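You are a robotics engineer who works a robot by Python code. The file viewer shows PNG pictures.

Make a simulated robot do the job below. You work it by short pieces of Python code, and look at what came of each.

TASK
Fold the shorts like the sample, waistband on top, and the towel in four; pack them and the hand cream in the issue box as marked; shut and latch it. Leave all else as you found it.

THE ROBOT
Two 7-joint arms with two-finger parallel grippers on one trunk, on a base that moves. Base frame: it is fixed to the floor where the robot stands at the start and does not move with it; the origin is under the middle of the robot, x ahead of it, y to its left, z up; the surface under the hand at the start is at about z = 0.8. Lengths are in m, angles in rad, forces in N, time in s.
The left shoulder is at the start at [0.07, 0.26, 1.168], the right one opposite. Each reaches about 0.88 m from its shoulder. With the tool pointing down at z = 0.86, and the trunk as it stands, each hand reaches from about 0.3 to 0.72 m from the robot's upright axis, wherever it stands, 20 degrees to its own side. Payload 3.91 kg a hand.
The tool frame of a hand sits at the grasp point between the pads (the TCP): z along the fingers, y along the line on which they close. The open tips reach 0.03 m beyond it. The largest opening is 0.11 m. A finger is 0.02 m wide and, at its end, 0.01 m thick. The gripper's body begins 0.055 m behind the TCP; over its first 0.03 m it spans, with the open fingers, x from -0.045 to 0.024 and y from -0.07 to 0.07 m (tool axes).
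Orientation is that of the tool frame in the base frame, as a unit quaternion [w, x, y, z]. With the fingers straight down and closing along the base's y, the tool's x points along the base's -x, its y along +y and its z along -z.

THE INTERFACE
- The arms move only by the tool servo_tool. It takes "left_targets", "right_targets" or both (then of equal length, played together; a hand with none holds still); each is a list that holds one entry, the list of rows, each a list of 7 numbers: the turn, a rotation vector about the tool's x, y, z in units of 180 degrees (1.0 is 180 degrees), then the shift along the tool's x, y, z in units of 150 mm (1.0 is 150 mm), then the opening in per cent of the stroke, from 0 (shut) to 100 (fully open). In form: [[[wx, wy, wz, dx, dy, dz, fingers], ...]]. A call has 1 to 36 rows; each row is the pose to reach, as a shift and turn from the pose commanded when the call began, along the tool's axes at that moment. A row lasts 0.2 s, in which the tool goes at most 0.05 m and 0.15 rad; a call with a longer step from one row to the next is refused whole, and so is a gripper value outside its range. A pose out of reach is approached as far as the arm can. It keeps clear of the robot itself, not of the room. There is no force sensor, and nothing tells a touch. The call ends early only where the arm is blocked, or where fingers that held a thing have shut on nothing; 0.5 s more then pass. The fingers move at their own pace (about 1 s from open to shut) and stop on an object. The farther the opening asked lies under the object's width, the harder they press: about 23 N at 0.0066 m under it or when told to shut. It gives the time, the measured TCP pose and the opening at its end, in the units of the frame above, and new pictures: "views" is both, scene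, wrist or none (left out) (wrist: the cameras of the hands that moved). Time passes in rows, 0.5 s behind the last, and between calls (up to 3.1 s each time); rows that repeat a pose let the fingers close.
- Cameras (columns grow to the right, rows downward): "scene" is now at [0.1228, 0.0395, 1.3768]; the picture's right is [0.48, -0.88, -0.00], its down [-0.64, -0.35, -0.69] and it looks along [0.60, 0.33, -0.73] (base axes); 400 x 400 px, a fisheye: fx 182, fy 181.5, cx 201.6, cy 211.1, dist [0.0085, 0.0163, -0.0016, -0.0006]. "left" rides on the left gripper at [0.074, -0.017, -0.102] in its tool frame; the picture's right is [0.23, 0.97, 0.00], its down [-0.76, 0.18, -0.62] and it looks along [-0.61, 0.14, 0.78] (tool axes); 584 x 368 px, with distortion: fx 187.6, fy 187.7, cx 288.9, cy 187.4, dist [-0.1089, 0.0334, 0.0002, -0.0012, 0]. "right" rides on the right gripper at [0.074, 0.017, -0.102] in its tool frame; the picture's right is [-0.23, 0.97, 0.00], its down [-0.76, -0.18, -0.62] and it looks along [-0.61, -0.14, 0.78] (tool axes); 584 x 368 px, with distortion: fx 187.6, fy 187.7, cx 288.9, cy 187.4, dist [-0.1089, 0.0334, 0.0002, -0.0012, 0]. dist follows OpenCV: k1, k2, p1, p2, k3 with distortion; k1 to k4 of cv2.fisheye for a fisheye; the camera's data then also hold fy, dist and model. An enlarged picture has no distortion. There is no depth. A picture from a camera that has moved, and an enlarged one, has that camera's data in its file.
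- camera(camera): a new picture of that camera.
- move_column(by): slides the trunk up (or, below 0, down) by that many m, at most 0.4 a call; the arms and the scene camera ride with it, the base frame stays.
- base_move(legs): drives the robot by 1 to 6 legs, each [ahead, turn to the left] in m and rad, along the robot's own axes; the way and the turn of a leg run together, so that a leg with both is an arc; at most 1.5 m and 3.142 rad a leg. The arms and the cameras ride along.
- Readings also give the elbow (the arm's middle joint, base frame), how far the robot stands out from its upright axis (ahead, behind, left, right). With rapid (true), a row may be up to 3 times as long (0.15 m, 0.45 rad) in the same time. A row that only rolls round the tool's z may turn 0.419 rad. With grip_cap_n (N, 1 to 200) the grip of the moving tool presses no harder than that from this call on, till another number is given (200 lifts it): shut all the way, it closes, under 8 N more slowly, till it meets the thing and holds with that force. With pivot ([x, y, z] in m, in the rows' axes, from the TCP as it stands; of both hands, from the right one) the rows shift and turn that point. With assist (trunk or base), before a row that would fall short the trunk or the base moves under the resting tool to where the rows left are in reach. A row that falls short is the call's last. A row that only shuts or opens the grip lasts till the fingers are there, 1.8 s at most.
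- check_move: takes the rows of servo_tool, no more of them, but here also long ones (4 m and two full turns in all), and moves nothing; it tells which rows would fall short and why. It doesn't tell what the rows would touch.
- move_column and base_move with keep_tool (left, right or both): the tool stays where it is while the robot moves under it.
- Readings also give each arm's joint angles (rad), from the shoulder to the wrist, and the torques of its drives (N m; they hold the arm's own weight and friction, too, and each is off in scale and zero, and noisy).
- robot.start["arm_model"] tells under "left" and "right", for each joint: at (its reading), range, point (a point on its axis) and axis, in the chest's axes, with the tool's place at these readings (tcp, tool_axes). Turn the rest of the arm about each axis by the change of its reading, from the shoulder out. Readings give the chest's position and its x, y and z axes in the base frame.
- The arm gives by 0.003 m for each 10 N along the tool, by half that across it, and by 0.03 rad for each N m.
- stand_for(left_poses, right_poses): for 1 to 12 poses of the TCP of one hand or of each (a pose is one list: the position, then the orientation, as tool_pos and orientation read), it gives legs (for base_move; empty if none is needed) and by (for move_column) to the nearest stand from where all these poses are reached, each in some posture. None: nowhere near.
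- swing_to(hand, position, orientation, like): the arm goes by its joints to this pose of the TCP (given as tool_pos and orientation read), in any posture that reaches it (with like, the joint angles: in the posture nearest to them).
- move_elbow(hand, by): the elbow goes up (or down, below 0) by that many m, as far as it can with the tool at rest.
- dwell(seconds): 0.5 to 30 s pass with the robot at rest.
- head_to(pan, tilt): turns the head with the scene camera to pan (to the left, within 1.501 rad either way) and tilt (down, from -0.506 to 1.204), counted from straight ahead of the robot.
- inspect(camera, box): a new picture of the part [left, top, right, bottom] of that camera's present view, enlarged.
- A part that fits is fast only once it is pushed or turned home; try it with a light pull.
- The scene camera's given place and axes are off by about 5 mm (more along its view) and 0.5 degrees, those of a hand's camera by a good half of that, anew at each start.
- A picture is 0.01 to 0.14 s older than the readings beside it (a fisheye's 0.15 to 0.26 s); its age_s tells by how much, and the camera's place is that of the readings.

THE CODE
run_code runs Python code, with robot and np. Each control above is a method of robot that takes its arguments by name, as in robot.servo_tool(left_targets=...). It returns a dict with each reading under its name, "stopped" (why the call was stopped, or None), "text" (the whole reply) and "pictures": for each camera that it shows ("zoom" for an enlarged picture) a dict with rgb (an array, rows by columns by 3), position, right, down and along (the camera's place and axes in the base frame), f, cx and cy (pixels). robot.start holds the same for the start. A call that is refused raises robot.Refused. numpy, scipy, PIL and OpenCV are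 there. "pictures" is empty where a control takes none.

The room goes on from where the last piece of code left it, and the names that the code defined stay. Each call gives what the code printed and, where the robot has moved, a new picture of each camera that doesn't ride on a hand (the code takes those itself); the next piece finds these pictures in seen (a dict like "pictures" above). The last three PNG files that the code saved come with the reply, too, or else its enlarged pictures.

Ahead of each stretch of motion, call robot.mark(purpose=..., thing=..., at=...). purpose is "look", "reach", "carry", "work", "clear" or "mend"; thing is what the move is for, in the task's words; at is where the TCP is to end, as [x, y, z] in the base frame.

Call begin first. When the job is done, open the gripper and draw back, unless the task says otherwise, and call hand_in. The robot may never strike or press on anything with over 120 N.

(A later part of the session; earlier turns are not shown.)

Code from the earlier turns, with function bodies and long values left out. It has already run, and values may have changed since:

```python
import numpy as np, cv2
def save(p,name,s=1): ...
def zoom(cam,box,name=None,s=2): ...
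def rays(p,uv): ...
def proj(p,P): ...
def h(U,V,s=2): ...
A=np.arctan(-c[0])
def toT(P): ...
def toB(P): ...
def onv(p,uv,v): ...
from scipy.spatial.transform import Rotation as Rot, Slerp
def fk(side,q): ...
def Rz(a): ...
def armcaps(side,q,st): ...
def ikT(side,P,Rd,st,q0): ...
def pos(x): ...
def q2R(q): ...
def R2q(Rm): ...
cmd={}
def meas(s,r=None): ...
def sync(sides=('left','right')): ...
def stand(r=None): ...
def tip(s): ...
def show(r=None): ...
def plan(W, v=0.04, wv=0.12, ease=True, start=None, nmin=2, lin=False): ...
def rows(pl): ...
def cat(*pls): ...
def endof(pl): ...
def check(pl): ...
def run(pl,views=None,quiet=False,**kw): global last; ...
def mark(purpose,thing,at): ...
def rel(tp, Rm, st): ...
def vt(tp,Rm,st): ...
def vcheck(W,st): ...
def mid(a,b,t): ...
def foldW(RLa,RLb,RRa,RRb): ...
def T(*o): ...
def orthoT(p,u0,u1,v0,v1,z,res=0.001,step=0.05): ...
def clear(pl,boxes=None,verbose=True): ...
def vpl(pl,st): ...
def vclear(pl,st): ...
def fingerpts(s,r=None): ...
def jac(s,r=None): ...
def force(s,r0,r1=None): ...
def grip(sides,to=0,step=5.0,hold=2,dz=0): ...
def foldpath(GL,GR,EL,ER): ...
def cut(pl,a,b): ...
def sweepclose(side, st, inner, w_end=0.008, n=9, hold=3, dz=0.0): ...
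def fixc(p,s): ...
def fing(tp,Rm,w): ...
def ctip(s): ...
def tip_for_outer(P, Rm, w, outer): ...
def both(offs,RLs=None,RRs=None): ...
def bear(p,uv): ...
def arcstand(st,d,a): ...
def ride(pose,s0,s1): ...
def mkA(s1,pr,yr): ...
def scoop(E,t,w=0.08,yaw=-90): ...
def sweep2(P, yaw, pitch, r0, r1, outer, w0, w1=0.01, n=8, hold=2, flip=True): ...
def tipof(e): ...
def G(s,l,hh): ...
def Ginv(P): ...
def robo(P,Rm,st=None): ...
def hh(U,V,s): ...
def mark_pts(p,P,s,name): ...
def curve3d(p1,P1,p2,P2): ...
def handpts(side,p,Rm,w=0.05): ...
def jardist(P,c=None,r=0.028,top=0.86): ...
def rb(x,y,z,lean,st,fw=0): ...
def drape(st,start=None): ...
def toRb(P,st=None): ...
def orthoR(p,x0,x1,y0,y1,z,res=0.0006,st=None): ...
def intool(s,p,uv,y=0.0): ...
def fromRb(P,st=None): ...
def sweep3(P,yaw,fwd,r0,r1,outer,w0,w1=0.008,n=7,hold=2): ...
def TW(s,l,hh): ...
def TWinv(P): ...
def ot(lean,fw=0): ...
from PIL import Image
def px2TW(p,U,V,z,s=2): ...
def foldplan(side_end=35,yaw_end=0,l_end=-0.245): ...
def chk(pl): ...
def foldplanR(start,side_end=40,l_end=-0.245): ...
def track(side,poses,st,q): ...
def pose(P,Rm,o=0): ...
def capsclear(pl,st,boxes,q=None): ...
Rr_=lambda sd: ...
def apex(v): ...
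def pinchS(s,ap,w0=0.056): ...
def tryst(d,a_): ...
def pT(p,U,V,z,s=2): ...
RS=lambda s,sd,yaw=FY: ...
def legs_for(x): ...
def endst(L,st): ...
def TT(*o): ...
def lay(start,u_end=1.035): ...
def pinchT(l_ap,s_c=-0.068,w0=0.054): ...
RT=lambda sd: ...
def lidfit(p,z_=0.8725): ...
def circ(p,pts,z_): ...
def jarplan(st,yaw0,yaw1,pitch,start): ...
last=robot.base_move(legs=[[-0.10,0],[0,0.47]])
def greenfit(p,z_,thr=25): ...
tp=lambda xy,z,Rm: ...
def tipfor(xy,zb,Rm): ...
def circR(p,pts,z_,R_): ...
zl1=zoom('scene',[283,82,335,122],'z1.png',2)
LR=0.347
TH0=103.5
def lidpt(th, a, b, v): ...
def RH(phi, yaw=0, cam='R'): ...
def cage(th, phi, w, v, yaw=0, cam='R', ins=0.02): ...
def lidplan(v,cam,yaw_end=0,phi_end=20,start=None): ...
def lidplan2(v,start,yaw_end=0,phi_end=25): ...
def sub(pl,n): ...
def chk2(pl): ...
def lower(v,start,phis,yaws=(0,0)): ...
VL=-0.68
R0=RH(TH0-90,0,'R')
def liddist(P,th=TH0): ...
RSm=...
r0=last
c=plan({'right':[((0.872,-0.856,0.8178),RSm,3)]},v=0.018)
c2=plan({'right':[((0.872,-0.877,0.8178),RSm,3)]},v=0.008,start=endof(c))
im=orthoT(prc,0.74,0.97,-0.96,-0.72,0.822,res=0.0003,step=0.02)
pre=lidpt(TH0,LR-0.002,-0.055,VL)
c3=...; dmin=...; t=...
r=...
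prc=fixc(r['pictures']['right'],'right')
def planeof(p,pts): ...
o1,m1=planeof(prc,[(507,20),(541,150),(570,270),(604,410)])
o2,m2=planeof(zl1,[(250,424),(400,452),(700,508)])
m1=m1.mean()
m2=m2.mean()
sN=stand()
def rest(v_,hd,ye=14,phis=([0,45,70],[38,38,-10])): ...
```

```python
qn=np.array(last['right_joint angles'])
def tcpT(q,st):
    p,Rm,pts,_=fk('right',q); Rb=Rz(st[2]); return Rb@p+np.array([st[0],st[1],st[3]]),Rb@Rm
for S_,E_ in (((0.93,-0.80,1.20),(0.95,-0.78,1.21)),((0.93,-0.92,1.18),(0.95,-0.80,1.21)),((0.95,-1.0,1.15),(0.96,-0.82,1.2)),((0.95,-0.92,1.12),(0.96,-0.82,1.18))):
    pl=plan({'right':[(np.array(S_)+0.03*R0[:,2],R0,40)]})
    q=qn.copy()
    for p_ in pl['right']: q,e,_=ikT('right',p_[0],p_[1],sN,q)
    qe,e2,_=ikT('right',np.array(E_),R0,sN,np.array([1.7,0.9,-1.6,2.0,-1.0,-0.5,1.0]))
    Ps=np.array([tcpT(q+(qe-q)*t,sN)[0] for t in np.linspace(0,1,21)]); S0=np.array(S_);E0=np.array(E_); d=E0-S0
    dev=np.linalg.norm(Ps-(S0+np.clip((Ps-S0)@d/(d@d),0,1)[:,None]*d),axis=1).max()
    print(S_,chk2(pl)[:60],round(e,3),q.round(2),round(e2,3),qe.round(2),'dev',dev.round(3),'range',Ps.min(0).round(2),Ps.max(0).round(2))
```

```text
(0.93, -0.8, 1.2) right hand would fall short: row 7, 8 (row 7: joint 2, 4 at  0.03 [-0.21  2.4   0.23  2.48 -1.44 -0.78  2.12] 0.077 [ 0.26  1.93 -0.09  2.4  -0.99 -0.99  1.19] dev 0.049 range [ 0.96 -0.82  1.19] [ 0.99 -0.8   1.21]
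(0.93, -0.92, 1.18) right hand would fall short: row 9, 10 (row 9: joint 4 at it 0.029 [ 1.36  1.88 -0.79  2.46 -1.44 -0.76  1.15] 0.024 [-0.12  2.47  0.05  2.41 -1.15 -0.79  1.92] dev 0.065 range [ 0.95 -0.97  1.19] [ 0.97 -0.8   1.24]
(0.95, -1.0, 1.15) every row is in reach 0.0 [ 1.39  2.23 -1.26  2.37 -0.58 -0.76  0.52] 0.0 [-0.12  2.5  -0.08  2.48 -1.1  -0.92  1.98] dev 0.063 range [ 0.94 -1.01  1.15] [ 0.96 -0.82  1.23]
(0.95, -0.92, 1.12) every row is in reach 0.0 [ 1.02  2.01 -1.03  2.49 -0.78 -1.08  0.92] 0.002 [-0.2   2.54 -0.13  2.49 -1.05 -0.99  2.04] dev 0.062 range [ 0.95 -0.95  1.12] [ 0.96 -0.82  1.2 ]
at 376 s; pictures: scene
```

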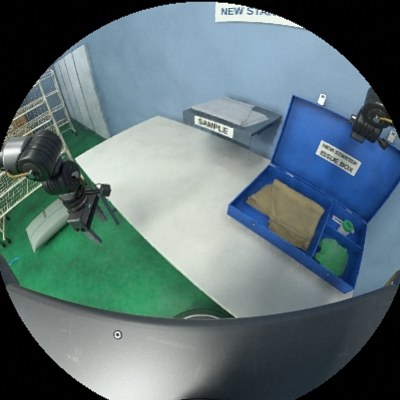

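```python
def alt(q): 
    q=np.array(q); o=q.copy(); o[0]=q[0]+np.pi; o[1]=np.pi-q[1]; o[2]=q[2]-np.pi; return o
print(tcpT(qn,sN)[0],tcpT(alt(qn),sN)[0],alt(qn))
for S_,E_ in (((1.03,-0.76,1.22),(1.03,-0.76,1.22)),((1.02,-0.85,1.2),(1.03,-0.78,1.22)),((1.02,-0.92,1.2),(1.02,-0.85,1.22))):
    pl=plan({'right':[(np.array(S_)+0.03*R0[:,2],R0,40)]}); q=qn.copy()
    for p_ in pl['right']: q,e,_=ikT('right',p_[0],p_[1],sN,q)
    g=alt(q); g[2]=max(g[2],-2.3); g[0]=min(g[0],2.1)
    qe,e2,_=ikT('right',np.array(E_),R0,sN,g)
    Ps=np.array([tcpT(q+(qe-q)*t,sN)[0] for t in np.linspace(0,1,21)])
    print(S_,round(e,3),q.round(2),round(e2,3),qe.round(2),'dev',np.linalg.norm(Ps-Ps[0],axis=1).max().round(2),'range',Ps.min(0).round(2),Ps.max(0).round(2))
# right hand tips, left hand lowers
for vR in (-0.74,-0.77):
  for hd in (0.45,0.35,0.25):
    a=plan({'right':[(lidpt(TH0,LR-0.002,-0.035,vR),R0,40),(lidpt(TH0,LR-0.002,0.02,vR),R0,40)]})
    b=plan({'right':[(lidpt(t,LR-0.002,0.02,vR),RH(t-90,0,'R'),0) for t in (95,85,75,70)]},start=endof(a))
    st=sN+[0,0,hd-sN[2],0]
    tr={'right':[vpl({'right':[b['right'][-1]]},sN+(st-sN)*t)['right'][0] for t in (0.25,0.5,0.75,1)]}
    print(vR,hd,chk2(cat(sub(a,3),sub(b,6),tr))[:110])
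```

```text
[ 1.0963 -0.6811  1.2203] [ 1.0963 -0.681   1.2203] [ 2.5276  0.7526 -2.5886  1.817  -1.141  -0.773   1.555 ]
(1.03, -0.76, 1.22) 0.0 [-0.37  2.24  0.46  2.16 -1.37 -0.83  1.73] 0.031 [ 2.6   1.19 -2.3   2.09 -1.37 -0.91  1.34] dev 0.24 range [ 1.02 -0.98  1.06] [ 1.05 -0.76  1.23]
(1.02, -0.85, 1.2) 0.0 [ 0.04  1.83  0.31  2.25 -1.43 -0.9   1.34] 0.022 [ 2.64  1.23 -2.3   2.12 -1.43 -0.9   1.35] dev 0.11 range [ 1.02 -0.89  1.1 ] [ 1.05 -0.76  1.22]
(1.02, -0.92, 1.2) 0.0 [ 0.91  1.91 -0.61  2.22 -1.01 -0.82  0.91] 0.0 [ 0.12  1.95  0.17  2.23 -1.31 -0.84  1.34] dev 0.07 range [ 1.02 -0.92  1.2 ] [ 1.02 -0.85  1.22]
-0.74 0.45 right hand would fall short: row 7, 8, 9, 10, 11, 12, 13 (row 7: joint 2, 5 at its end (1 is at the shoulder);
-0.74 0.35 right hand would fall short: row 7, 8, 9, 10, 11, 12, 13 (row 7: joint 2, 5 at its end (1 is at the shoulder);
-0.74 0.25 right hand would fall short: row 7, 8, 9, 10, 11, 12, 13 (row 7: joint 2, 5 at its end (1 is at the shoulder);
-0.77 0.45 every row is in reach
-0.77 0.35 every row is in reach
-0.77 0.25 right hand would fall short: row 13 (row 13: joint 1, 2 at its end (1 is at the shoulder); short by 0.015 m an
at 376 s; pictures: scene
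```

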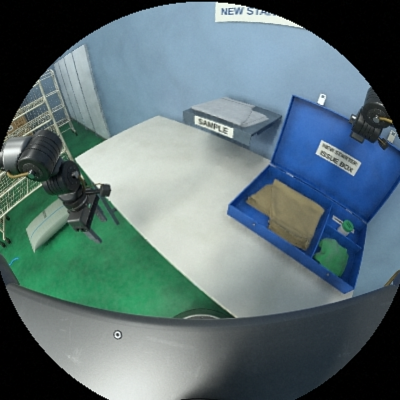

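```python
rng=np.random.default_rng(0); res=[]
Es={}
for E_ in ((1.03,-0.72,1.22),(1.03,-0.78,1.21),(1.04,-0.84,1.2)):
    sol=[]
    for k in range(40):
        g=np.array([rng.uniform(0.8,2.4),rng.uniform(0.6,1.4),rng.uniform(-2.3,-0.8),2.1,rng.uniform(-1.2,0),rng.uniform(-1.2,-0.5),rng.uniform(0,1.5)])
        qe,e2,_=ikT('right',np.array(E_),R0,sN,g)
        if e2<1e-3 and qe[1]<1.45 and abs(qe[4])<1.35 and abs(qe[2])<2.4: sol.append(qe)
    Es[E_]=sol; print(E_,len(sol))
for S_ in ((1.04,-0.76,1.22),(1.04,-0.82,1.21),(1.04,-0.88,1.2),(1.04,-0.94,1.2)):
    pl=plan({'right':[(np.array(S_)+0.03*R0[:,2],R0,40)]}); q=qn.copy()
    for p_ in pl['right']: q,e,_=ikT('right',p_[0],p_[1],sN,q)
    for E_,sol in Es.items():
        best=None
        for qe in sol:
            Ps=np.array([tcpT(q+(qe-q)*t,sN)[0] for t in np.linspace(0,1,15)]); S0=np.array(S_);E0=np.array(E_); d=E0-S0+1e-6
            dev=np.linalg.norm(Ps-(S0+np.clip((Ps-S0)@d/(d@d),0,1)[:,None]*d),axis=1).max(); sink=min(S0[2],E0[2])-Ps[:,2].min()
            sc=max(dev/0.2,sink/0.05)
            if best is None or sc<best[0]: best=(round(sc,2),round(dev,3),round(sink,3),Ps[:,0].max().round(3),qe.round(2))
        print(S_,E_,q.round(2),best)
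```

```text
(1.03, -0.72, 1.22) 15
(1.03, -0.78, 1.21) 1
(1.04, -0.84, 1.2) 0
(1.04, -0.76, 1.22) (1.03, -0.72, 1.22) [-0.38  2.22  0.46  2.12 -1.33 -0.83  1.66] (np.float64(0.41), np.float64(0.083), np.float64(0.002), np.float64(1.061), array([ 0.79,  0.78, -0.07,  2.16,  0.02, -1.8 , -1.  ]))
(1.04, -0.76, 1.22) (1.03, -0.78, 1.21) [-0.38  2.22  0.46  2.12 -1.33 -0.83  1.66] (np.float64(0.49), np.float64(0.097), np.float64(0.0), np.float64(1.055), array([ 1.09,  1.28, -0.94,  2.19,  1.25, -1.8 , -1.46]))
(1.04, -0.76, 1.22) (1.04, -0.84, 1.2) [-0.38  2.22  0.46  2.12 -1.33 -0.83  1.66] None
(1.04, -0.82, 1.21) (1.03, -0.72, 1.22) [-0.16  1.97  0.37  2.16 -1.3  -0.89  1.38] (np.float64(0.14), np.float64(0.028), np.float64(0.0), np.float64(1.057), array([ 0.79,  0.78, -0.07,  2.16,  0.02, -1.8 , -1.  ]))
(1.04, -0.82, 1.21) (1.03, -0.78, 1.21) [-0.16  1.97  0.37  2.16 -1.3  -0.89  1.38] (np.float64(0.3), np.float64(0.059), np.float64(0.0), np.float64(1.051), array([ 1.09,  1.28, -0.94,  2.19,  1.25, -1.8 , -1.46]))
(1.04, -0.82, 1.21) (1.04, -0.84, 1.2) [-0.16  1.97  0.37  2.16 -1.3  -0.89  1.38] None
(1.04, -0.88, 1.2) (1.03, -0.72, 1.22) [ 0.67  1.69 -0.21  2.16 -1.31 -0.9   0.99] (np.float64(0.25), np.float64(0.051), np.float64(-0.0), np.float64(1.052), array([ 0.79,  0.78, -0.07,  2.16,  0.02, -1.8 , -1.  ]))
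(1.04, -0.88, 1.2) (1.03, -0.78, 1.21) [ 0.67  1.69 -0.21  2.16 -1.31 -0.9   0.99] (np.float64(0.38), np.float64(0.076), np.float64(-0.0), np.float64(1.051), array([ 1.09,  1.28, -0.94,  2.19,  1.25, -1.8 , -1.46]))
(1.04, -0.88, 1.2) (1.04, -0.84, 1.2) [ 0.67  1.69 -0.21  2.16 -1.31 -0.9   0.99] None
(1.04, -0.94, 1.2) (1.03, -0.72, 1.22) [ 0.91  1.97 -0.72  2.13 -0.79 -0.76  0.75] (np.float64(0.3), np.float64(0.061), np.float64(-0.0), np.float64(1.064), array([ 1.39,  1.18, -1.25,  2.14,  1.08, -1.85, -1.23]))
(1.04, -0.94, 1.2) (1.03, -0.78, 1.21) [ 0.91  1.97 -0.72  2.13 -0.79 -0.76  0.75] (np.float64(0.42), np.float64(0.084), np.float64(-0.0), np.float64(1.056), array([ 1.09,  1.28, -0.94,  2.19,  1.25, -1.8 , -1.46]))
(1.04, -0.94, 1.2) (1.04, -0.84, 1.2) [ 0.91  1.97 -0.72  2.13 -0.79 -0.76  0.75] None
at 376 s; pictures: none, as the robot has not moved
```

```python
Es={}
for E_ in ((1.07,-0.68,1.225),(1.085,-0.68,1.222),(1.07,-0.72,1.225)):
    sol=[]
    for k in range(50):
        g=np.array([rng.uniform(1.5,2.5),rng.uniform(0.7,1.3),rng.uniform(-2.4,-1.4),1.9,rng.uniform(-1.4,-0.3),rng.uniform(-1.4,-0.5),rng.uniform(0,1.6)])
        qe,e2,_=ikT('right',np.array(E_),R0,sN,g)
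        if e2<1e-3 and qe[1]<1.45 and qe[0]>1.4: sol.append(qe)
    Es[E_]=sol; print(E_,len(sol)); 
    for s_ in sorted(sol,key=lambda q:q[0])[::max(1,len(sol)//6)]: print('    ',s_.round(2),armcaps('right',s_,sN)[0][1].round(2))
for S_ in ((1.05,-0.82,1.21),(1.05,-0.88,1.2),(1.05,-0.94,1.2)):
    pl=plan({'right':[(np.array(S_)+0.03*R0[:,2],R0,40)]}); q=qn.copy()
    for p_ in pl['right']: q,e,_=ikT('right',p_[0],p_[1],sN,q)
    for E_,sol in Es.items():
        best=None
        for qe in sol:
            if qe[4]>0: continue
            TT_=[tcpT(q+(qe-q)*t,sN) for t in np.linspace(0,1,15)]; Ps=np.array([x[0] for x in TT_]); S0=np.array(S_);E0=np.array(E_); d=E0-S0+1e-6
            dev=np.linalg.norm(Ps-(S0+np.clip((Ps-S0)@d/(d@d),0,1)[:,None]*d),axis=1).max(); sink=min(S0[2],E0[2])-Ps[:,2].min()
            sc=max(dev/0.2,sink/0.05)
            if best is None or sc<best[0]: best=(round(sc,2),round(dev,3),round(sink,3),round(min(liddist(handpts('right',*x)) for x in TT_),3),qe.round(2))
        print(S_,E_,q.round(2),best)
```

```text
(1.07, -0.68, 1.225) 10
     [ 2.43  0.84 -2.31  1.89 -1.43 -0.84  1.63] [ 0.81 -0.91  1.36]
     [ 2.44  0.84 -2.32  1.89 -1.42 -0.84  1.63] [ 0.81 -0.91  1.37]
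     [ 2.45  0.83 -2.35  1.89 -1.41 -0.83  1.64] [ 0.81 -0.9   1.37]
     [ 2.45  0.82 -2.35  1.89 -1.4  -0.83  1.64] [ 0.81 -0.9   1.37]
     [ 2.46  0.82 -2.35  1.89 -1.4  -0.83  1.64] [ 0.81 -0.9   1.37]
     [ 2.47  0.81 -2.39  1.89 -1.38 -0.82  1.64] [ 0.8  -0.9   1.37]
     [ 2.47  0.81 -2.39  1.89 -1.38 -0.82  1.64] [ 0.8  -0.9   1.38]
     [ 2.47  0.81 -2.39  1.89 -1.38 -0.82  1.64] [ 0.8  -0.9   1.38]
     [ 2.47  0.81 -2.39  1.89 -1.38 -0.82  1.64] [ 0.8  -0.9   1.38]
     [ 2.48  0.81 -2.4   1.89 -1.38 -0.82  1.65] [ 0.8  -0.9   1.38]
(1.085, -0.68, 1.222) 13
     [ 2.32  0.91 -2.13  1.82 -1.44 -0.9   1.5 ] [ 0.82 -0.91  1.33]
     [ 2.34  0.9  -2.16  1.83 -1.43 -0.89  1.5 ] [ 0.82 -0.91  1.34]
     [ 2.34  0.9  -2.18  1.83 -1.42 -0.89  1.51] [ 0.82 -0.91  1.34]
     [ 2.36  0.89 -2.21  1.83 -1.41 -0.88  1.51] [ 0.82 -0.91  1.34]
     [ 2.37  0.88 -2.23  1.83 -1.4  -0.87  1.52] [ 0.82 -0.91  1.35]
     [ 2.4   0.87 -2.28  1.83 -1.37 -0.86  1.53] [ 0.81 -0.91  1.35]
     [ 2.5   0.79 -2.48  1.85 -1.26 -0.8   1.58] [ 0.8  -0.9   1.38]
(1.07, -0.72, 1.225) 7
     [ 2.48  0.97 -2.28  1.95 -1.43 -0.87  1.52] [ 0.81 -0.95  1.34]
     [ 2.49  0.97 -2.3   1.95 -1.42 -0.87  1.53] [ 0.8  -0.95  1.35]
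     [ 2.51  0.96 -2.34  1.95 -1.4  -0.86  1.53] [ 0.8  -0.95  1.35]
     [ 2.51  0.96 -2.34  1.95 -1.4  -0.86  1.53] [ 0.8  -0.95  1.35]
     [ 2.56  0.92 -2.44  1.95 -1.35 -0.84  1.55] [ 0.8  -0.95  1.36]
     [ 2.58  0.9  -2.49  1.96 -1.31 -0.83  1.56] [ 0.79 -0.95  1.37]
     [ 2.6   0.89 -2.52  1.96 -1.3  -0.83  1.57] [ 0.79 -0.94  1.38]
(1.05, -0.82, 1.21) (1.07, -0.68, 1.225) [-0.16  1.96  0.37  2.13 -1.25 -0.89  1.31] (np.float64(3.98), np.float64(0.204), np.float64(0.199), np.float64(0.038), array([ 2.43,  0.84, -2.31,  1.89, -1.43, -0.84,  1.63]))
(1.05, -0.82, 1.21) (1.085, -0.68, 1.222) [-0.16  1.96  0.37  2.13 -1.25 -0.89  1.31] (np.float64(3.66), np.float64(0.186), np.float64(0.183), np.float64(0.027), array([ 2.32,  0.91, -2.13,  1.82, -1.44, -0.9 ,  1.5 ]))
(1.05, -0.82, 1.21) (1.07, -0.72, 1.225) [-0.16  1.96  0.37  2.13 -1.25 -0.89  1.31] (np.float64(3.42), np.float64(0.174), np.float64(0.171), np.float64(0.042), array([ 2.48,  0.97, -2.28,  1.95, -1.43, -0.87,  1.52]))
(1.05, -0.88, 1.2) (1.07, -0.68, 1.225) [ 0.65  1.7  -0.22  2.12 -1.23 -0.9   0.93] (np.float64(2.42), np.float64(0.141), np.float64(0.121), np.float64(0.05), array([ 2.43,  0.84, -2.31,  1.89, -1.43, -0.84,  1.63]))
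(1.05, -0.88, 1.2) (1.085, -0.68, 1.222) [ 0.65  1.7  -0.22  2.12 -1.23 -0.9   0.93] (np.float64(2.21), np.float64(0.125), np.float64(0.111), np.float64(0.041), array([ 2.32,  0.91, -2.13,  1.82, -1.44, -0.9 ,  1.5 ]))
(1.05, -0.88, 1.2) (1.07, -0.72, 1.225) [ 0.65  1.7  -0.22  2.12 -1.23 -0.9   0.93] (np.float64(2.03), np.float64(0.122), np.float64(0.102), np.float64(0.054), array([ 2.48,  0.97, -2.28,  1.95, -1.43, -0.87,  1.52]))
(1.05, -0.94, 1.2) (1.07, -0.68, 1.225) [ 0.87  1.96 -0.71  2.1  -0.75 -0.75  0.73] (np.float64(3.0), np.float64(0.167), np.float64(0.15), np.float64(0.034), array([ 2.43,  0.84, -2.31,  1.89, -1.43, -0.84,  1.63]))
(1.05, -0.94, 1.2) (1.085, -0.68, 1.222) [ 0.87  1.96 -0.71  2.1  -0.75 -0.75  0.73] (np.float64(2.75), np.float64(0.15), np.float64(0.137), np.float64(0.025), array([ 2.32,  0.91, -2.13,  1.82, -1.44, -0.9 ,  1.5 ]))
(1.05, -0.94, 1.2) (1.07, -0.72, 1.225) [ 0.87  1.96 -0.71  2.1  -0.75 -0.75  0.73] (np.float64(2.67), np.float64(0.15), np.float64(0.134), np.float64(0.039), array([ 2.48,  0.97, -2.28,  1.95, -1.43, -0.87,  1.52]))
at 376 s; pictures: none, as the robot has not moved
```

```python
def swingeval(q,qe,n=13):
    TT_=[tcpT(q+(qe-q)*t,sN) for t in np.linspace(0,1,n)]; Ps=np.array([x[0] for x in TT_]); S0,E0=Ps[0],Ps[-1]; d=E0-S0+1e-6
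    dev=np.linalg.norm(Ps-(S0+np.clip((Ps-S0)@d/(d@d),0,1)[:,None]*d),axis=1).max(); sink=min(S0[2],E0[2])-Ps[:,2].min()
    tipu=max((x[0]+0.03*x[1][:,2])[0] for x in TT_)
    return dev,sink,tipu,Ps,TT_
from scipy.optimize import minimize
S_=np.array([1.04,-0.80,1.215])
plS=plan({'right':[(S_+0.03*R0[:,2],R0,40)]}); print(chk2(plS)); qS=qn.copy()
for p_ in plS['right']: qS,e,_=ikT('right',p_[0],p_[1],sN,qS)
print(qS.round(2))
def best_end(qS):
    def cost(x):
        dev,sink,tipu,Ps,TT_=swingeval(qS,x,9); pE,RE=TT_[-1]
        return np.linalg.norm(pE-[1.05,-0.75,1.2])+0.1*Rot.from_matrix(RE.T@R0).magnitude()+10*max(0,dev-0.14)+10*max(0,sink-0.025)+10*max(0,tipu-1.10)
    bnds=[(1.8,2.6),(0.8,1.3),(-2.3,-1.4),(1.7,2.35),(-1.35,0),(-1.5,0.5),(0,2.5)]
    out=[minimize(cost,np.array([rng.uniform(*b_) for b_ in bnds]),bounds=bnds,method='Powell',options={'maxfev':900}) for _ in range(3)]
    return min(out,key=lambda o:o.fun)
o=best_end(qS); qE=o.x; dev,sink,tipu,Ps,TT_=swingeval(qS,qE,21)
print(o.fun,qE.round(2),dev,sink,tipu,Ps[::4].round(2),TT_[-1][1].round(2),min(liddist(handpts('right',*x)) for x in TT_))
```

```text
every row is in reach
[-0.24  2.06  0.41  2.15 -1.3  -0.87  1.48]
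0.21601265331896308 [ 2.4   1.3  -1.51  1.83 -1.29 -0.52  0.67] 0.13226503845154217 0.024998611322237796 1.1001605579022211 [[ 1.04 -0.8   1.21]
 [ 1.05 -0.91  1.22]
 [ 1.05 -0.93  1.2 ]
 [ 1.07 -0.88  1.2 ]
 [ 1.07 -0.8   1.26]
 [ 1.05 -0.75  1.37]] [[ 0.4  -0.19  0.9 ]
 [-0.91  0.01  0.4 ]
 [-0.09 -0.98 -0.17]] 0.06860198658517203
at 376 s; pictures: scene
```

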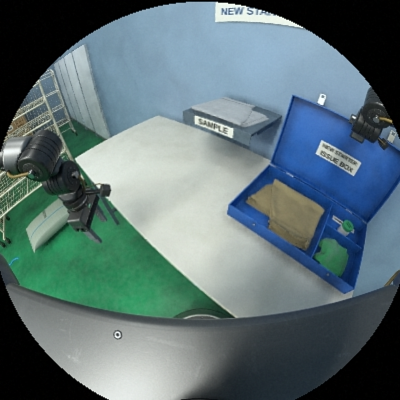

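```python
mark('mend','issue box lid',lidpt(TH0,LR-0.002,-0.085,VL))
r=run(plS); qS=np.array(last['right_joint angles']); sN=stand()
o=best_end(qS); qE=o.x; dev,sink,tipu,Ps,TT_=swingeval(qS,qE,21)
print(o.fun,qE.round(2),dev,sink,tipu,Ps[::4].round(2),TT_[-1][1].round(2),min(liddist(handpts('right',*x)) for x in TT_))
print([armcaps('right',qS+(qE-qS)*t,sN)[0][1].round(2) for t in np.linspace(0,1,5)], max(handpts('right',*x)[:,0].max() for x in TT_))
```

```text
t 378.2 stopped None stand [ 0.2646 -0.6835  0.7221  1.173 ]
  left tip [ 0.3516 -0.2017  0.9404] err [-0.4  0.3 -0.2] z [ 0.04 -0.04 -1.  ] y [-0.69 -0.73 -0.  ] w 0.0672 el [ 0.14 -0.09  1.32]
    q [ 2.2   0.84 -2.21  2.4  -1.13  0.18 -1.58] tq [15.09, -4.62, 4.93, -1.15, 0.1, 0.0, 0.01]
  right tip [ 1.0702 -0.8009  1.2072] err [ 1.1 -0.9 -0.7] z [ 0.97  0.   -0.24] y [-0.24  0.   -0.97] w 0.0437 el [ 0.75 -1.03  1.36]
    q [-0.21  2.1   0.33  2.15 -1.24 -0.86  1.48] tq [9.51, 14.96, 7.82, -3.7, -0.01, -1.04, -0.13]
0.29792661497785833 [ 2.5   1.3  -1.59  1.7  -1.06 -0.12  0.5 ] 0.12196347678152288 0.02610037920906727 1.100094160839824 [[ 1.04 -0.8   1.21]
 [ 1.05 -0.9   1.22]
 [ 1.06 -0.91  1.19]
 [ 1.07 -0.85  1.2 ]
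 [ 1.07 -0.76  1.29]
 [ 1.02 -0.71  1.41]] [[ 0.69 -0.21  0.69]
 [-0.71  0.01  0.71]
 [-0.16 -0.98 -0.14]] 0.061001490408717336
[array([ 0.75, -1.03,  1.36]), array([ 0.71, -1.12,  1.29]), array([ 0.73, -1.13,  1.21]), array([ 0.77, -1.08,  1.2 ]), array([ 0.78, -1.05,  1.28])] 1.1211284837310371
at 378 s; pictures: scene
```

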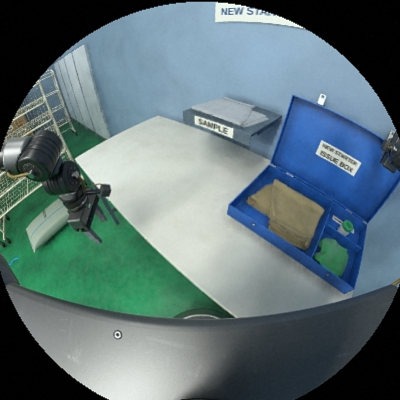

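```python
bnds=[(1.9,2.6),(0.8,1.3),(-2.35,-1.4),(1.7,2.35),(-1.38,0),(-1.5,0.5),(0,2.5)]
def obj(x):
    pE,RE=tcpT(x,sN); return np.linalg.norm(pE-[1.06,-0.70,1.22])+0.12*Rot.from_matrix(RE.T@R0).magnitude()
def con(x):
    dev,sink,tipu,Ps,_=swingeval(qS,x,11); return np.array([0.16-dev,0.03-sink,1.105-tipu])*10
outs=[]
for g in ([2.4,1.3,-1.51,1.83,-1.29,-0.52,0.67],[2.0,1.2,-2.0,2.1,-1.3,-0.6,1.0],[2.0,1.0,-2.1,2.0,-1.35,-0.3,0.7],[2.2,1.3,-2.2,2.2,-1.3,-0.8,1.2]):
    o=minimize(obj,np.array(g),bounds=bnds,constraints={'type':'ineq','fun':con},method='SLSQP',options={'maxiter':60})
    dev,sink,tipu,Ps,TT_=swingeval(qS,o.x,21); outs.append((o.fun+10*max(0,-con(o.x).min()),o.x))
    print(round(o.fun,3),o.x.round(2),round(dev,3),round(sink,3),Ps[-1].round(2),TT_[-1][1][:,2].round(2),round(min(liddist(handpts('right',*x)) for x in TT_),3))
qE=min(outs,key=lambda x:x[0])[1]; pE,RE=tcpT(qE,sN); print(qE,pE,swingeval(qS,qE,9)[3].round(2))
```

```text
0.128 [ 1.9   1.3  -1.4   2.05 -0.92 -1.22  0.59] 0.112 0.031 [ 1.06 -0.72  1.3 ] [0.98 0.15 0.11] 0.065
0.157 [ 1.9   1.3  -2.18  2.19 -0.   -1.5   0.29] 0.134 0.031 [ 1.03 -0.71  1.08] [ 0.99  0.07 -0.12] 0.066
0.157 [ 1.9   1.3  -2.18  2.19 -0.   -1.5   0.3 ] 0.134 0.031 [ 1.03 -0.71  1.08] [ 0.99  0.07 -0.12] 0.066
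0.157 [ 1.9   1.3  -2.18  2.19 -0.   -1.5   0.29] 0.134 0.031 [ 1.03 -0.71  1.08] [ 0.99  0.07 -0.12] 0.066
[ 1.9     1.3    -1.4     2.0495 -0.921  -1.2216  0.5895] [ 1.0593 -0.7156  1.3014] [[ 1.04 -0.8   1.21]
 [ 1.05 -0.86  1.22]
 [ 1.05 -0.9   1.21]
 [ 1.06 -0.91  1.2 ]
 [ 1.06 -0.9   1.18]
 [ 1.07 -0.86  1.19]
 [ 1.08 -0.81  1.21]
 [ 1.07 -0.76  1.25]
 [ 1.06 -0.72  1.3 ]]
at 378 s; pictures: none, as the robot has not moved
```

```python
def after(qE):
    pE,RE=tcpT(qE,sN); pl=plan({'right':[(lidpt(TH0,LR-0.002,-0.05,VL),R0,40),(lidpt(TH0,LR-0.002,0.02,VL),R0,40)]},start={'right':(pE,RE,40)},v=0.015,wv=0.05)
    q=qE.copy(); es=[]
    for p_ in pl['right']: q,e,_=ikT('right',p_[0],p_[1],sN,q); es.append(e)
    return round(max(es),4),q.round(2),armcaps('right',q,sN)[0][1].round(2)
print(after(qE))
for q1lo in (2.1,2.3):
    b2=[(q1lo,2.7)]+bnds[1:]
    o=minimize(obj,np.array([2.4,1.3,-1.51,1.83,-1.29,-0.52,0.67]),bounds=b2,constraints={'type':'ineq','fun':con},method='SLSQP',options={'maxiter':60})
    dev,sink,tipu,Ps,TT_=swingeval(qS,o.x,21)
    print(round(o.fun,3),o.x.round(2),round(dev,3),round(sink,3),Ps[-1].round(2),TT_[-1][1][:,2].round(2),after(o.x))
    if q1lo==2.1: qE2=o.x
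```

```text
(np.float64(0.0002), array([ 2.12,  0.99, -1.99,  1.53, -1.  , -0.92,  0.94]), array([ 0.84, -0.92,  1.28]))
0.149 [ 2.1   1.3  -1.4   1.98 -1.27 -0.95  0.79] 0.13 0.031 [ 1.06 -0.75  1.32] [ 0.98  0.19 -0.03] (np.float64(0.0002), array([ 2.11,  0.99, -1.97,  1.53, -1.  , -0.93,  0.93]), array([ 0.84, -0.92,  1.28]))
0.175 [ 2.3   1.3  -1.5   1.95 -1.38 -0.8   0.83] 0.138 0.03 [ 1.05 -0.77  1.35] [ 0.97  0.22 -0.1 ] (np.float64(0.0001), array([ 2.14,  0.98, -2.02,  1.53, -0.99, -0.92,  0.95]), array([ 0.84, -0.92,  1.29]))
at 378 s; pictures: none, as the robot has not moved
```

```python
pE,RE=tcpT(qE2,sN); RB=Rz(A)@RE; qq_=Rot.from_matrix(RB).as_quat(); quat=[float(qq_[3]),float(qq_[0]),float(qq_[1]),float(qq_[2])]
# sanity check of the frame conversion on the present pose
pm,Rm_=meas('right'); q_=Rot.from_matrix(Rz(A)@Rm_).as_quat(); print(toB(pm).round(4),np.r_[q_[3],q_[:3]].round(3),last['right_tool_pos'],last['right_orientation'])
try:
    last=robot.swing_to(hand='right',position=[float(x) for x in toB(pE)],orientation=quat,like=[float(x) for x in qE2]); sync(); show()
    sN=stand()
    def rest2(v_,hd,ye=14,phis=([0,45,70],[38,38,-10])):
        a=plan({'right':[(lidpt(TH0,LR-0.002,-0.04,v_),R0,40),(lidpt(TH0,LR-0.002,0.02,v_),R0,40)]})
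        b=plan({'right':[(lidpt(t,LR-0.002,0.02,v_),RH(t-90,0,'R'),0) for t in (95,85,75,70)]},start=endof(a))
        st=sN+[0,0,hd-sN[2],0]
        tr={'right':[vpl({'right':[b['right'][-1]]},sN+(st-sN)*t)['right'][0] for t in (0.2,0.4,0.6,0.8,1)]}
        c=plan({'right':[cage(t,np.interp(t,*phis),0.075,v_,np.interp(t,[0,45,70],[ye,ye,0]),'R') for t in (68,62,52,40,28,15,3)]},start=endof(b))
        return cat(sub(a,6),sub(b,6),tr,sub(vpl(c,st),18))
    for hd in (0.1,-0.03):
        for v_ in (-0.68,-0.72): print(hd,v_,chk2(rest2(v_,hd))[:150])
except robot.Refused as ex: print('refused',ex)
```

```text
[ 1.2786 -0.3008  1.2143] [-0.52   0.66  -0.426  0.334] [1.2786, -0.3008, 1.2143] [-0.52, 0.66, -0.426, 0.334]
t 379.7 stopped None stand [ 0.2647 -0.6838  0.722   1.1724]
  left tip [ 0.3518 -0.2019  0.9406] err [0. 0. 0.] z [ 0.04 -0.04 -1.  ] y [-0.69 -0.73 -0.  ] w 0.0672 el [ 0.14 -0.09  1.32]
    q [ 2.21  0.84 -2.21  2.4  -1.13  0.18 -1.58] tq [15.05, -4.25, 4.7, -1.53, 0.14, -0.01, -0.01]
  right tip [ 1.0912 -0.7429  1.3241] err [0. 0. 0.] z [ 0.98  0.19 -0.03] y [-0.04  0.02 -1.  ] w 0.0437 el [ 0.71 -1.02  1.41]
    q [-0.05  2.25  0.15  2.01 -0.66 -0.79  1.1 ] tq [8.82, 13.57, 7.69, -5.17, 0.95, -1.12, -0.07]
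0.1 -0.68 right hand would fall short: row 10, 11, 12, 13, 14, 15, 16, 17, 18, 19, 20, 21, 22, 23, 24, 25, 26, 27, 28, 29, 30, 31, 32, 33, 34 (row 10: joint 2, 
0.1 -0.72 right hand would fall short: row 10, 11, 12, 13, 14, 15, 16, 17, 18, 19, 20, 21, 22, 23, 24, 25, 26, 27, 28, 29, 30, 31, 32, 33, 34 (row 10: joint 2, 
-0.03 -0.68 right hand would fall short: row 10, 11, 12, 13, 14, 15, 16, 17, 18, 19, 20, 21, 22, 23, 24, 25, 26, 27, 28, 29, 30, 31, 32, 33, 34 (row 10: joint 2, 
-0.03 -0.72 right hand would fall short: row 10, 11, 12, 13, 14, 15, 16, 17, 18, 19, 20, 21, 22, 23, 24, 25, 26, 27, 28, 29, 30, 31, 32, 33, 34 (row 10: joint 2,
at 380 s; pictures: scene
```

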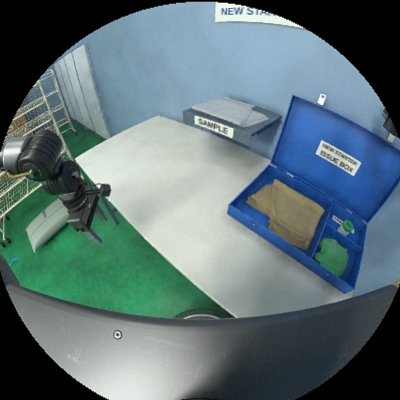

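```python
print(last['text'][-300:])
qS=np.array(last['right_joint angles']); sN=stand()
def tail(start,v_=-0.68,hd=-0.03,ye=14,phis=([0,45,70],[38,38,-10])):
    a=plan({'right':[(lidpt(TH0,LR-0.002,0.02,v_),R0,40)]},start=start)
    b=plan({'right':[(lidpt(t,LR-0.002,0.02,v_),RH(t-90,0,'R'),0) for t in (95,85,75,70)]},start=endof(a))
    st=sN+[0,0,hd-sN[2],0]
    tr={'right':[vpl({'right':[b['right'][-1]]},sN+(st-sN)*t)['right'][0] for t in (0.33,0.66,1)]}
    c=plan({'right':[cage(t,np.interp(t,*phis),0.075,v_,np.interp(t,[0,45,70],[ye,ye,0]),'R') for t in (68,62,52,40,28,15,3)]},start=endof(b))
    return cat({'right':a['right'][-1:]},{'right':b['right'][3::3]+b['right'][-1:]},tr,sub(vpl(c,st),7))
pre=lidpt(TH0,LR-0.002,-0.05,VL); good=[]
for z1_,v1_,ph in ((1.15,-0.9,13),(1.08,-0.86,13),(1.08,-0.92,13),(1.02,-0.86,13),(1.02,-0.86,35),(1.02,-0.92,35),(0.96,-0.86,35),(0.96,-0.9,55)):
    Rl=RH(ph)
    lp=plan({'right':[((1.07,v1_,(z1_+1.32)/2),mid(cmd['right'][1],Rl,0.6),40),((1.06,v1_,z1_),Rl,40),((1.07,-0.70,z1_),Rl,40),((1.10,-0.68,(z1_+1.21)/2),mid(Rl,R0,0.6),40),(pre,R0,40)]},v=0.048,wv=0.14)
    tl=tail(endof(lp)); L_=sub(lp,min(len(lp['right']),36-len(tl['right'])))
    t=chk2(cat(L_,tl)); dmin=min(liddist(handpts('right',p_,R_,o_*0.0011)) for p_,R_,o_ in lp['right'])
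    print(z1_,v1_,ph,len(lp['right']),len(L_['right']),round(dmin,3),t[:60],t[t.find('(row'):][:50])
```

```text
, -0.638, 1.412]
trunk travel left (down, up): [-0.683, 0.257]
robot x, y, heading: [0.5205, -0.518, 1.147]
stands out: [0.59, 0.28, 0.6, 0.63]
chest position: [0.5229, -0.514, 1.1724]
chest axes: [[0.4115, 0.9114, -0.0001], [-0.9114, 0.4115, 0.0002], [0.0002, 0.0, 1.0]]
head pan, tilt: [0.0, 0.902]
1.15 -0.9 13 14 14 0.05 right hand would fall short: row 17, 18, 19, 20, 21, 22, 23, (row 17: joint 2, 5 at its end (1 is at the should
1.08 -0.86 13 15 15 0.05 right hand would fall short: row 18, 19, 20, 21, 22, 23, 24, (row 18: joint 2, 5 at its end (1 is at the should
1.08 -0.92 13 17 17 0.05 right hand would fall short: row 20, 21, 22, 23, 24, 25, 26, (row 20: joint 2, 5 at its end (1 is at the should
1.02 -0.86 13 17 17 0.05 right hand would fall short: row 16, 17 (row 16: joint 5, 7  (row 16: joint 5, 7 at its end (1 is at the should
1.02 -0.86 35 17 17 0.05 right hand would fall short: row 20, 21, 22, 23, 24, 25, 26, (row 20: joint 2, 5 at its end (1 is at the should
1.02 -0.92 35 19 19 0.05 every row is in reach h
0.96 -0.86 35 19 19 0.037 every row is in reach h
0.96 -0.9 55 21 21 0.028 right hand would fall short: row 24, 25, 26, 27, 28, 29, 30, (row 24: joint 2, 5 at its end (1 is at the should
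at 380 s; pictures: scene
```

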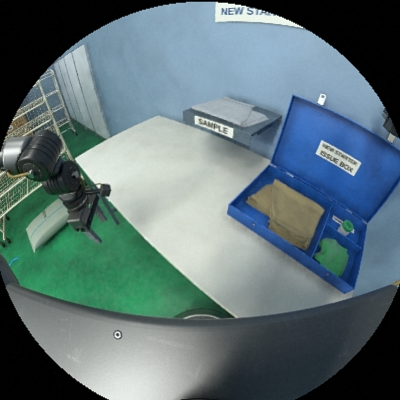

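```python
print(cmd)
print(stand())
```

```text
{'left': (array([ 0.3506, -0.2008,  0.9706]), array([[ 0.7263, -0.6862,  0.0404],
       [-0.6852, -0.7274, -0.0367],
       [ 0.0546, -0.001 , -0.9985]])), 'right': (array([ 1.0618, -0.7486,  1.3251]), array([[ 0.1874, -0.0376,  0.9816],
       [-0.9818,  0.0226,  0.1883],
       [-0.0292, -0.999 , -0.0327]]))}
[ 0.2647 -0.6838  0.722   1.1724]
at 380 s; pictures: none, as the robot has not moved
```

```python
Rl=RH(35); pre=lidpt(TH0,LR-0.002,-0.05,VL)
def loop(z1,v1):
    return plan({'right':[((1.07,v1,(z1+1.32)/2),mid(cmd['right'][1],Rl,0.6),40),((1.06,v1,z1),Rl,40),((1.07,-0.70,z1),Rl,40),((1.10,-0.68,(z1+1.21)/2),mid(Rl,R0,0.6),40),(pre,R0,40)]},v=0.048,wv=0.14)
for z1,v1 in [(1.02,-0.92),(0.99,-0.91),(1.0,-0.93),(0.96,-0.86)]:
    lp=loop(z1,v1)
    P=np.concatenate([handpts('right',p,Rm,o*0.0011) for p,Rm,o in lp['right']])
    full=cat(lp,tail(endof(lp)))
    print(z1,v1,len(lp['right']),len(full['right']),liddist(P).round(3),P[:,2].min().round(3),chk2(full))
r=robot.camera(camera='scene'); save(r['pictures']['scene'],'s.png',2)
r=robot.camera(camera='right'); save(r['pictures']['right'],'r.png',2)
```

```text
1.02 -0.92 19 33 0.05 0.992 every row is in reach
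0.99 -0.91 20 34 0.044 0.962 every row is in reach
1.0 -0.93 21 35 0.046 0.972 every row is in reach
0.96 -0.86 19 33 0.037 0.932 every row is in reach
at 380 s; pictures: scene, s.png, r.png
```

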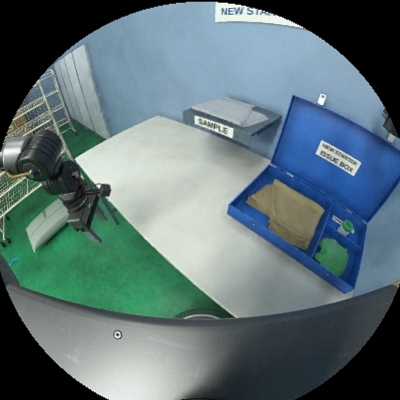

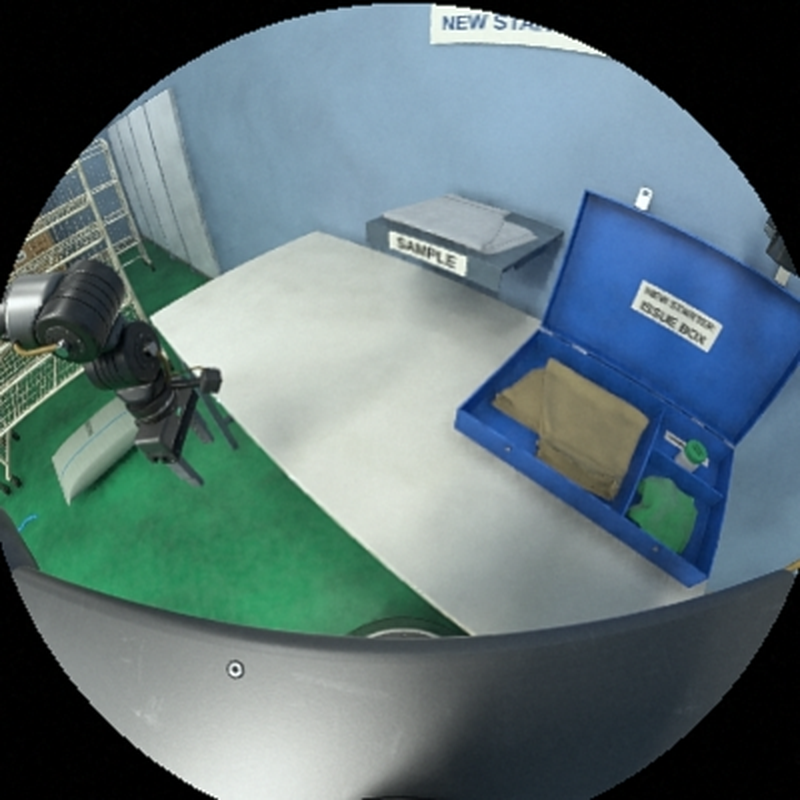

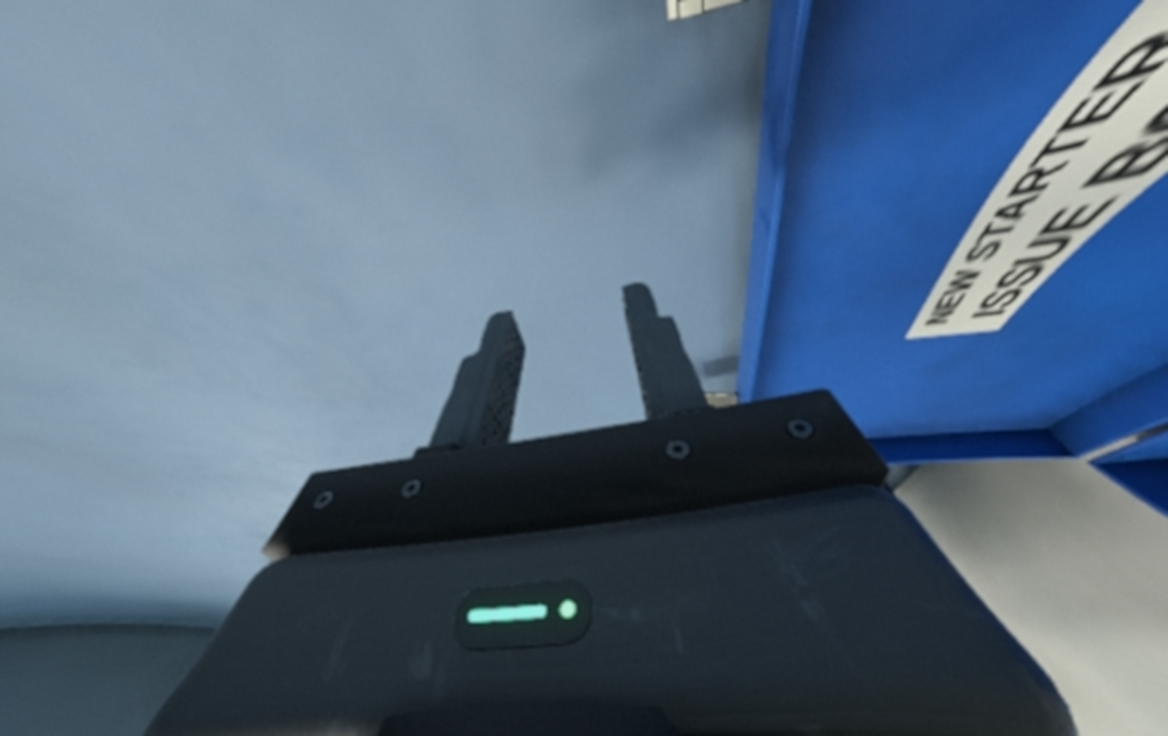

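```python
d=plan({'right':[(pre,R0,40)]})
print(chk2(cat(d,tail(endof(d)))))
r_=check(cat(d,tail(endof(d))))
print(r_['text'])
lp=loop(0.99,-0.91)
for p,Rm,o in lp['right']: print((p+.03*Rm[:,2]).round(3),Rm[:,2].round(2))
```

```text
right hand would fall short: row 9, 10, 11, 12, 13, 14, 15, 16, 17, 18, 19, 20 (row 9: joint 2, 5 at its end (1 is at the shoulder); short by 0.093 m and 0.279 rad; another posture of the arm reaches the last pose; with assist the
20 rows: right hand would fall short: row 9, 10, 11, 12, 13, 14, 15, 16, 17, 18, 19, 20 (row 9: joint 2, 5 at its end (1 is at the shoulder); short by 0.093 m and 0.279 rad; another posture of the arm reaches the last pose; with assist the robot looks for a place from which the rows are in reach)
right hand would fall short: row 9, 10, 11, 12, 13, 14, 15, 16, 17, 18, 19, 20 (row 9: joint 2, 5 at its end (1 is at the shoulder); short by 0.093 m and 0.279 rad; another posture of the arm reaches the last pose; with assist the robot looks for a place from which the rows are in reach)
[ 1.09  -0.755  1.318] [ 0.98  0.18 -0.05]
[ 1.087 -0.787  1.301] [ 0.98  0.17 -0.09]
[ 1.083 -0.827  1.275] [ 0.98  0.15 -0.15]
[ 1.079 -0.865  1.244] [ 0.97  0.13 -0.21]
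[ 1.075 -0.895  1.206] [ 0.95  0.11 -0.28]
[ 1.07 -0.91  1.16] [ 0.93  0.08 -0.36]
[ 1.067 -0.91   1.111] [ 0.9   0.06 -0.42]
[ 1.064 -0.91   1.063] [ 0.88  0.04 -0.47]
[ 1.061 -0.91   1.015] [ 0.85  0.02 -0.52]
[ 1.06  -0.894  0.99 ] [ 0.82  0.   -0.57]
[ 1.062 -0.847  0.99 ] [ 0.82  0.   -0.57]
[ 1.063 -0.8    0.99 ] [ 0.82  0.   -0.57]
[ 1.065 -0.753  0.99 ] [ 0.82  0.   -0.57]
[ 1.069 -0.707  0.99 ] [ 0.82  0.   -0.57]
[ 1.08  -0.687  1.023] [ 0.87  0.   -0.49]
[ 1.092 -0.681  1.07 ] [ 0.91  0.   -0.42]
[ 1.105 -0.68   1.117] [ 0.93  0.   -0.35]
[ 1.117 -0.68   1.164] [ 0.96  0.   -0.3 ]
[ 1.127 -0.68   1.2  ] [ 0.97  0.   -0.25]
[ 1.13  -0.68   1.213] [ 0.97  0.   -0.23]
at 380 s; pictures: scene
```

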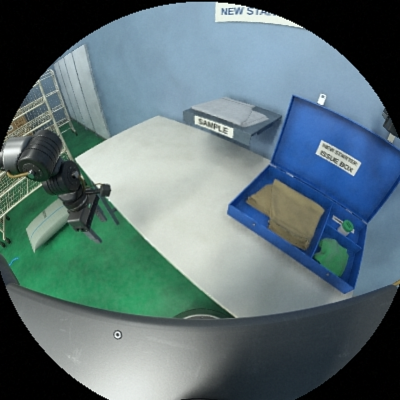

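```python
mark('mend','issue box lid (regain arm posture on the way to the rim)',pre)
r=run(lp,views='wrist')
save(r['pictures']['right'],'r.png',2)
```

```text
t 385.6 stopped None stand [ 0.2647 -0.6837  0.722   1.174 ]
  left tip [ 0.3518 -0.2019  0.9405] err [ 0.   0.  -0.1] z [ 0.04 -0.04 -1.  ] y [-0.69 -0.73 -0.  ] w 0.0672 el [ 0.14 -0.09  1.32]
    q [ 2.2   0.84 -2.21  2.4  -1.13  0.17 -1.58] tq [15.61, -4.14, 5.01, -1.48, 0.1, -0.01, 0.06]
  right tip [ 1.1291 -0.6798  1.2118] err [-0.8  0.2 -1.2] z [ 0.97 -0.   -0.24] y [-0.24 -0.   -0.97] w 0.0437 el [ 0.82 -0.92  1.33]
    q [ 2.31  0.92 -2.15  1.78 -1.35 -0.9   1.4 ] tq [17.35, -7.78, 8.31, -3.52, 0.16, -1.06, -0.14]
at 386 s; pictures: scene, r.png
```

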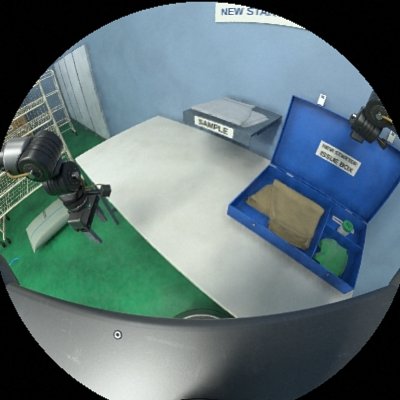

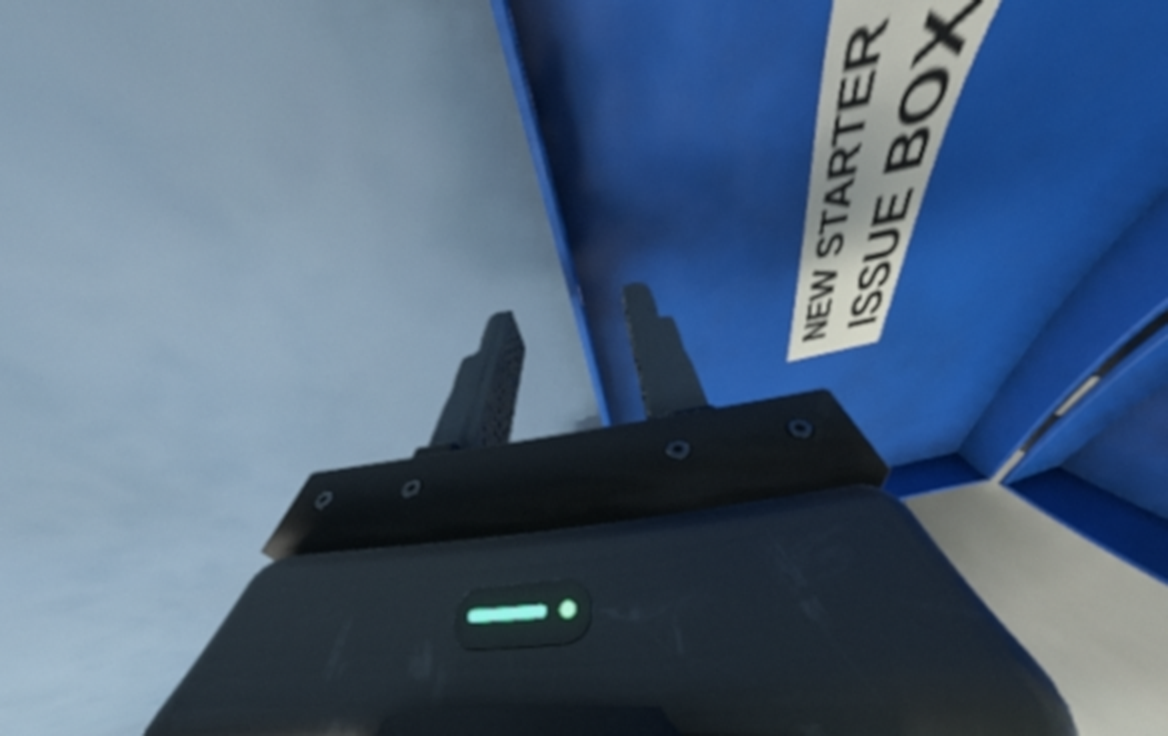

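```python
pr=r['pictures']['right']
print(chk2(tail(None) if False else tail({'right':(cmd['right'][0],cmd['right'][1],40)})))
```

```text
every row is in reach
at 386 s; pictures: scene
```

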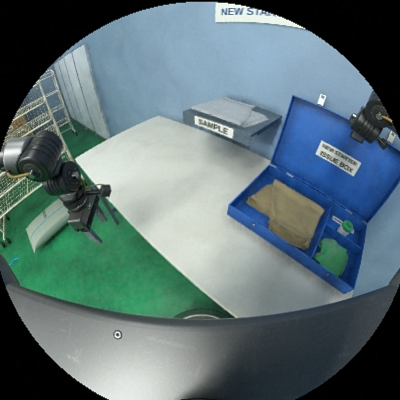

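```python
from PIL import ImageDraw
def overlay(p,pts,name,s=2,cols=None):
    im=Image.fromarray(p['rgb']).resize((p['rgb'].shape[1]*s,p['rgb'].shape[0]*s),Image.LANCZOS); d=ImageDraw.Draw(im)
    for j,P in enumerate(pts):
        uv=proj(p,np.array([toB(x) for x in P]))
        for u_,v_ in uv:
            if np.isfinite(u_): 
                u_=(u_+.5)*s-.5; v_=(v_+.5)*s-.5; d.ellipse([u_-2,v_-2,u_+2,v_+2],fill=(cols or ['red','yellow','lime','magenta','cyan'])[j%5])
    im.save(name)
vs=np.arange(-0.80,-0.45,0.02)
overlay(fixc(pr,'right'),[[lidpt(TH0,LR,0,v) for v in vs],[lidpt(TH0,LR-0.004,0.030,v) for v in vs]],'o.png')
```

```text
at 386 s; pictures: o.png
```

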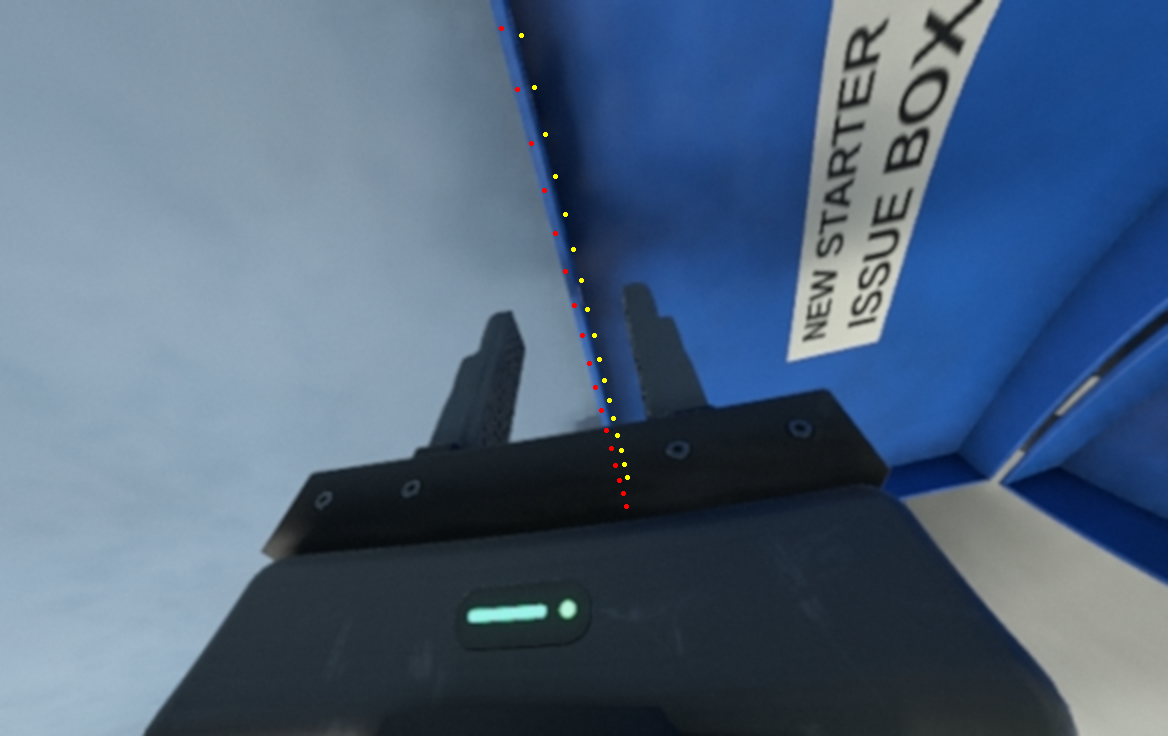

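```python
g=lidpt(TH0,LR-0.002,0.02,VL)
mark('reach','issue box lid',g)
a=plan({'right':[(lidpt(TH0,LR-0.002,-0.005,VL),R0,34),(g,R0,22)]},v=0.025)
a['right']+= [(a['right'][-1][0],R0,0)]
r_pre=last
r=run(a,views='wrist')
print(force('right',r_pre))
save(r['pictures']['right'],'r.png',2)
```

```text
t 387.4 stopped None stand [ 0.2635 -0.6837  0.7219  1.174 ]
  left tip [ 0.3509 -0.2019  0.9406] err [-1.  0.  0.] z [ 0.04 -0.04 -1.  ] y [-0.69 -0.73 -0.  ] w 0.0672 el [ 0.14 -0.09  1.32]
    q [ 2.2   0.84 -2.21  2.4  -1.13  0.17 -1.58] tq [15.25, -4.59, 5.35, -1.71, 0.16, -0.08, -0.02]
  right tip [ 1.1951 -0.6796  1.1973] err [-2.9  0.3  0.3] z [ 0.97  0.   -0.23] y [-0.23 -0.   -0.97] w 0.0065 el [ 0.83 -0.92  1.31]
    q [ 2.22  0.94 -2.18  1.55 -0.96 -0.88  1.03] tq [17.77, -6.86, 8.21, -3.85, 1.01, -0.89, -0.16]
[-1.5  0.6 -0.4]
at 387 s; pictures: scene, r.png
```

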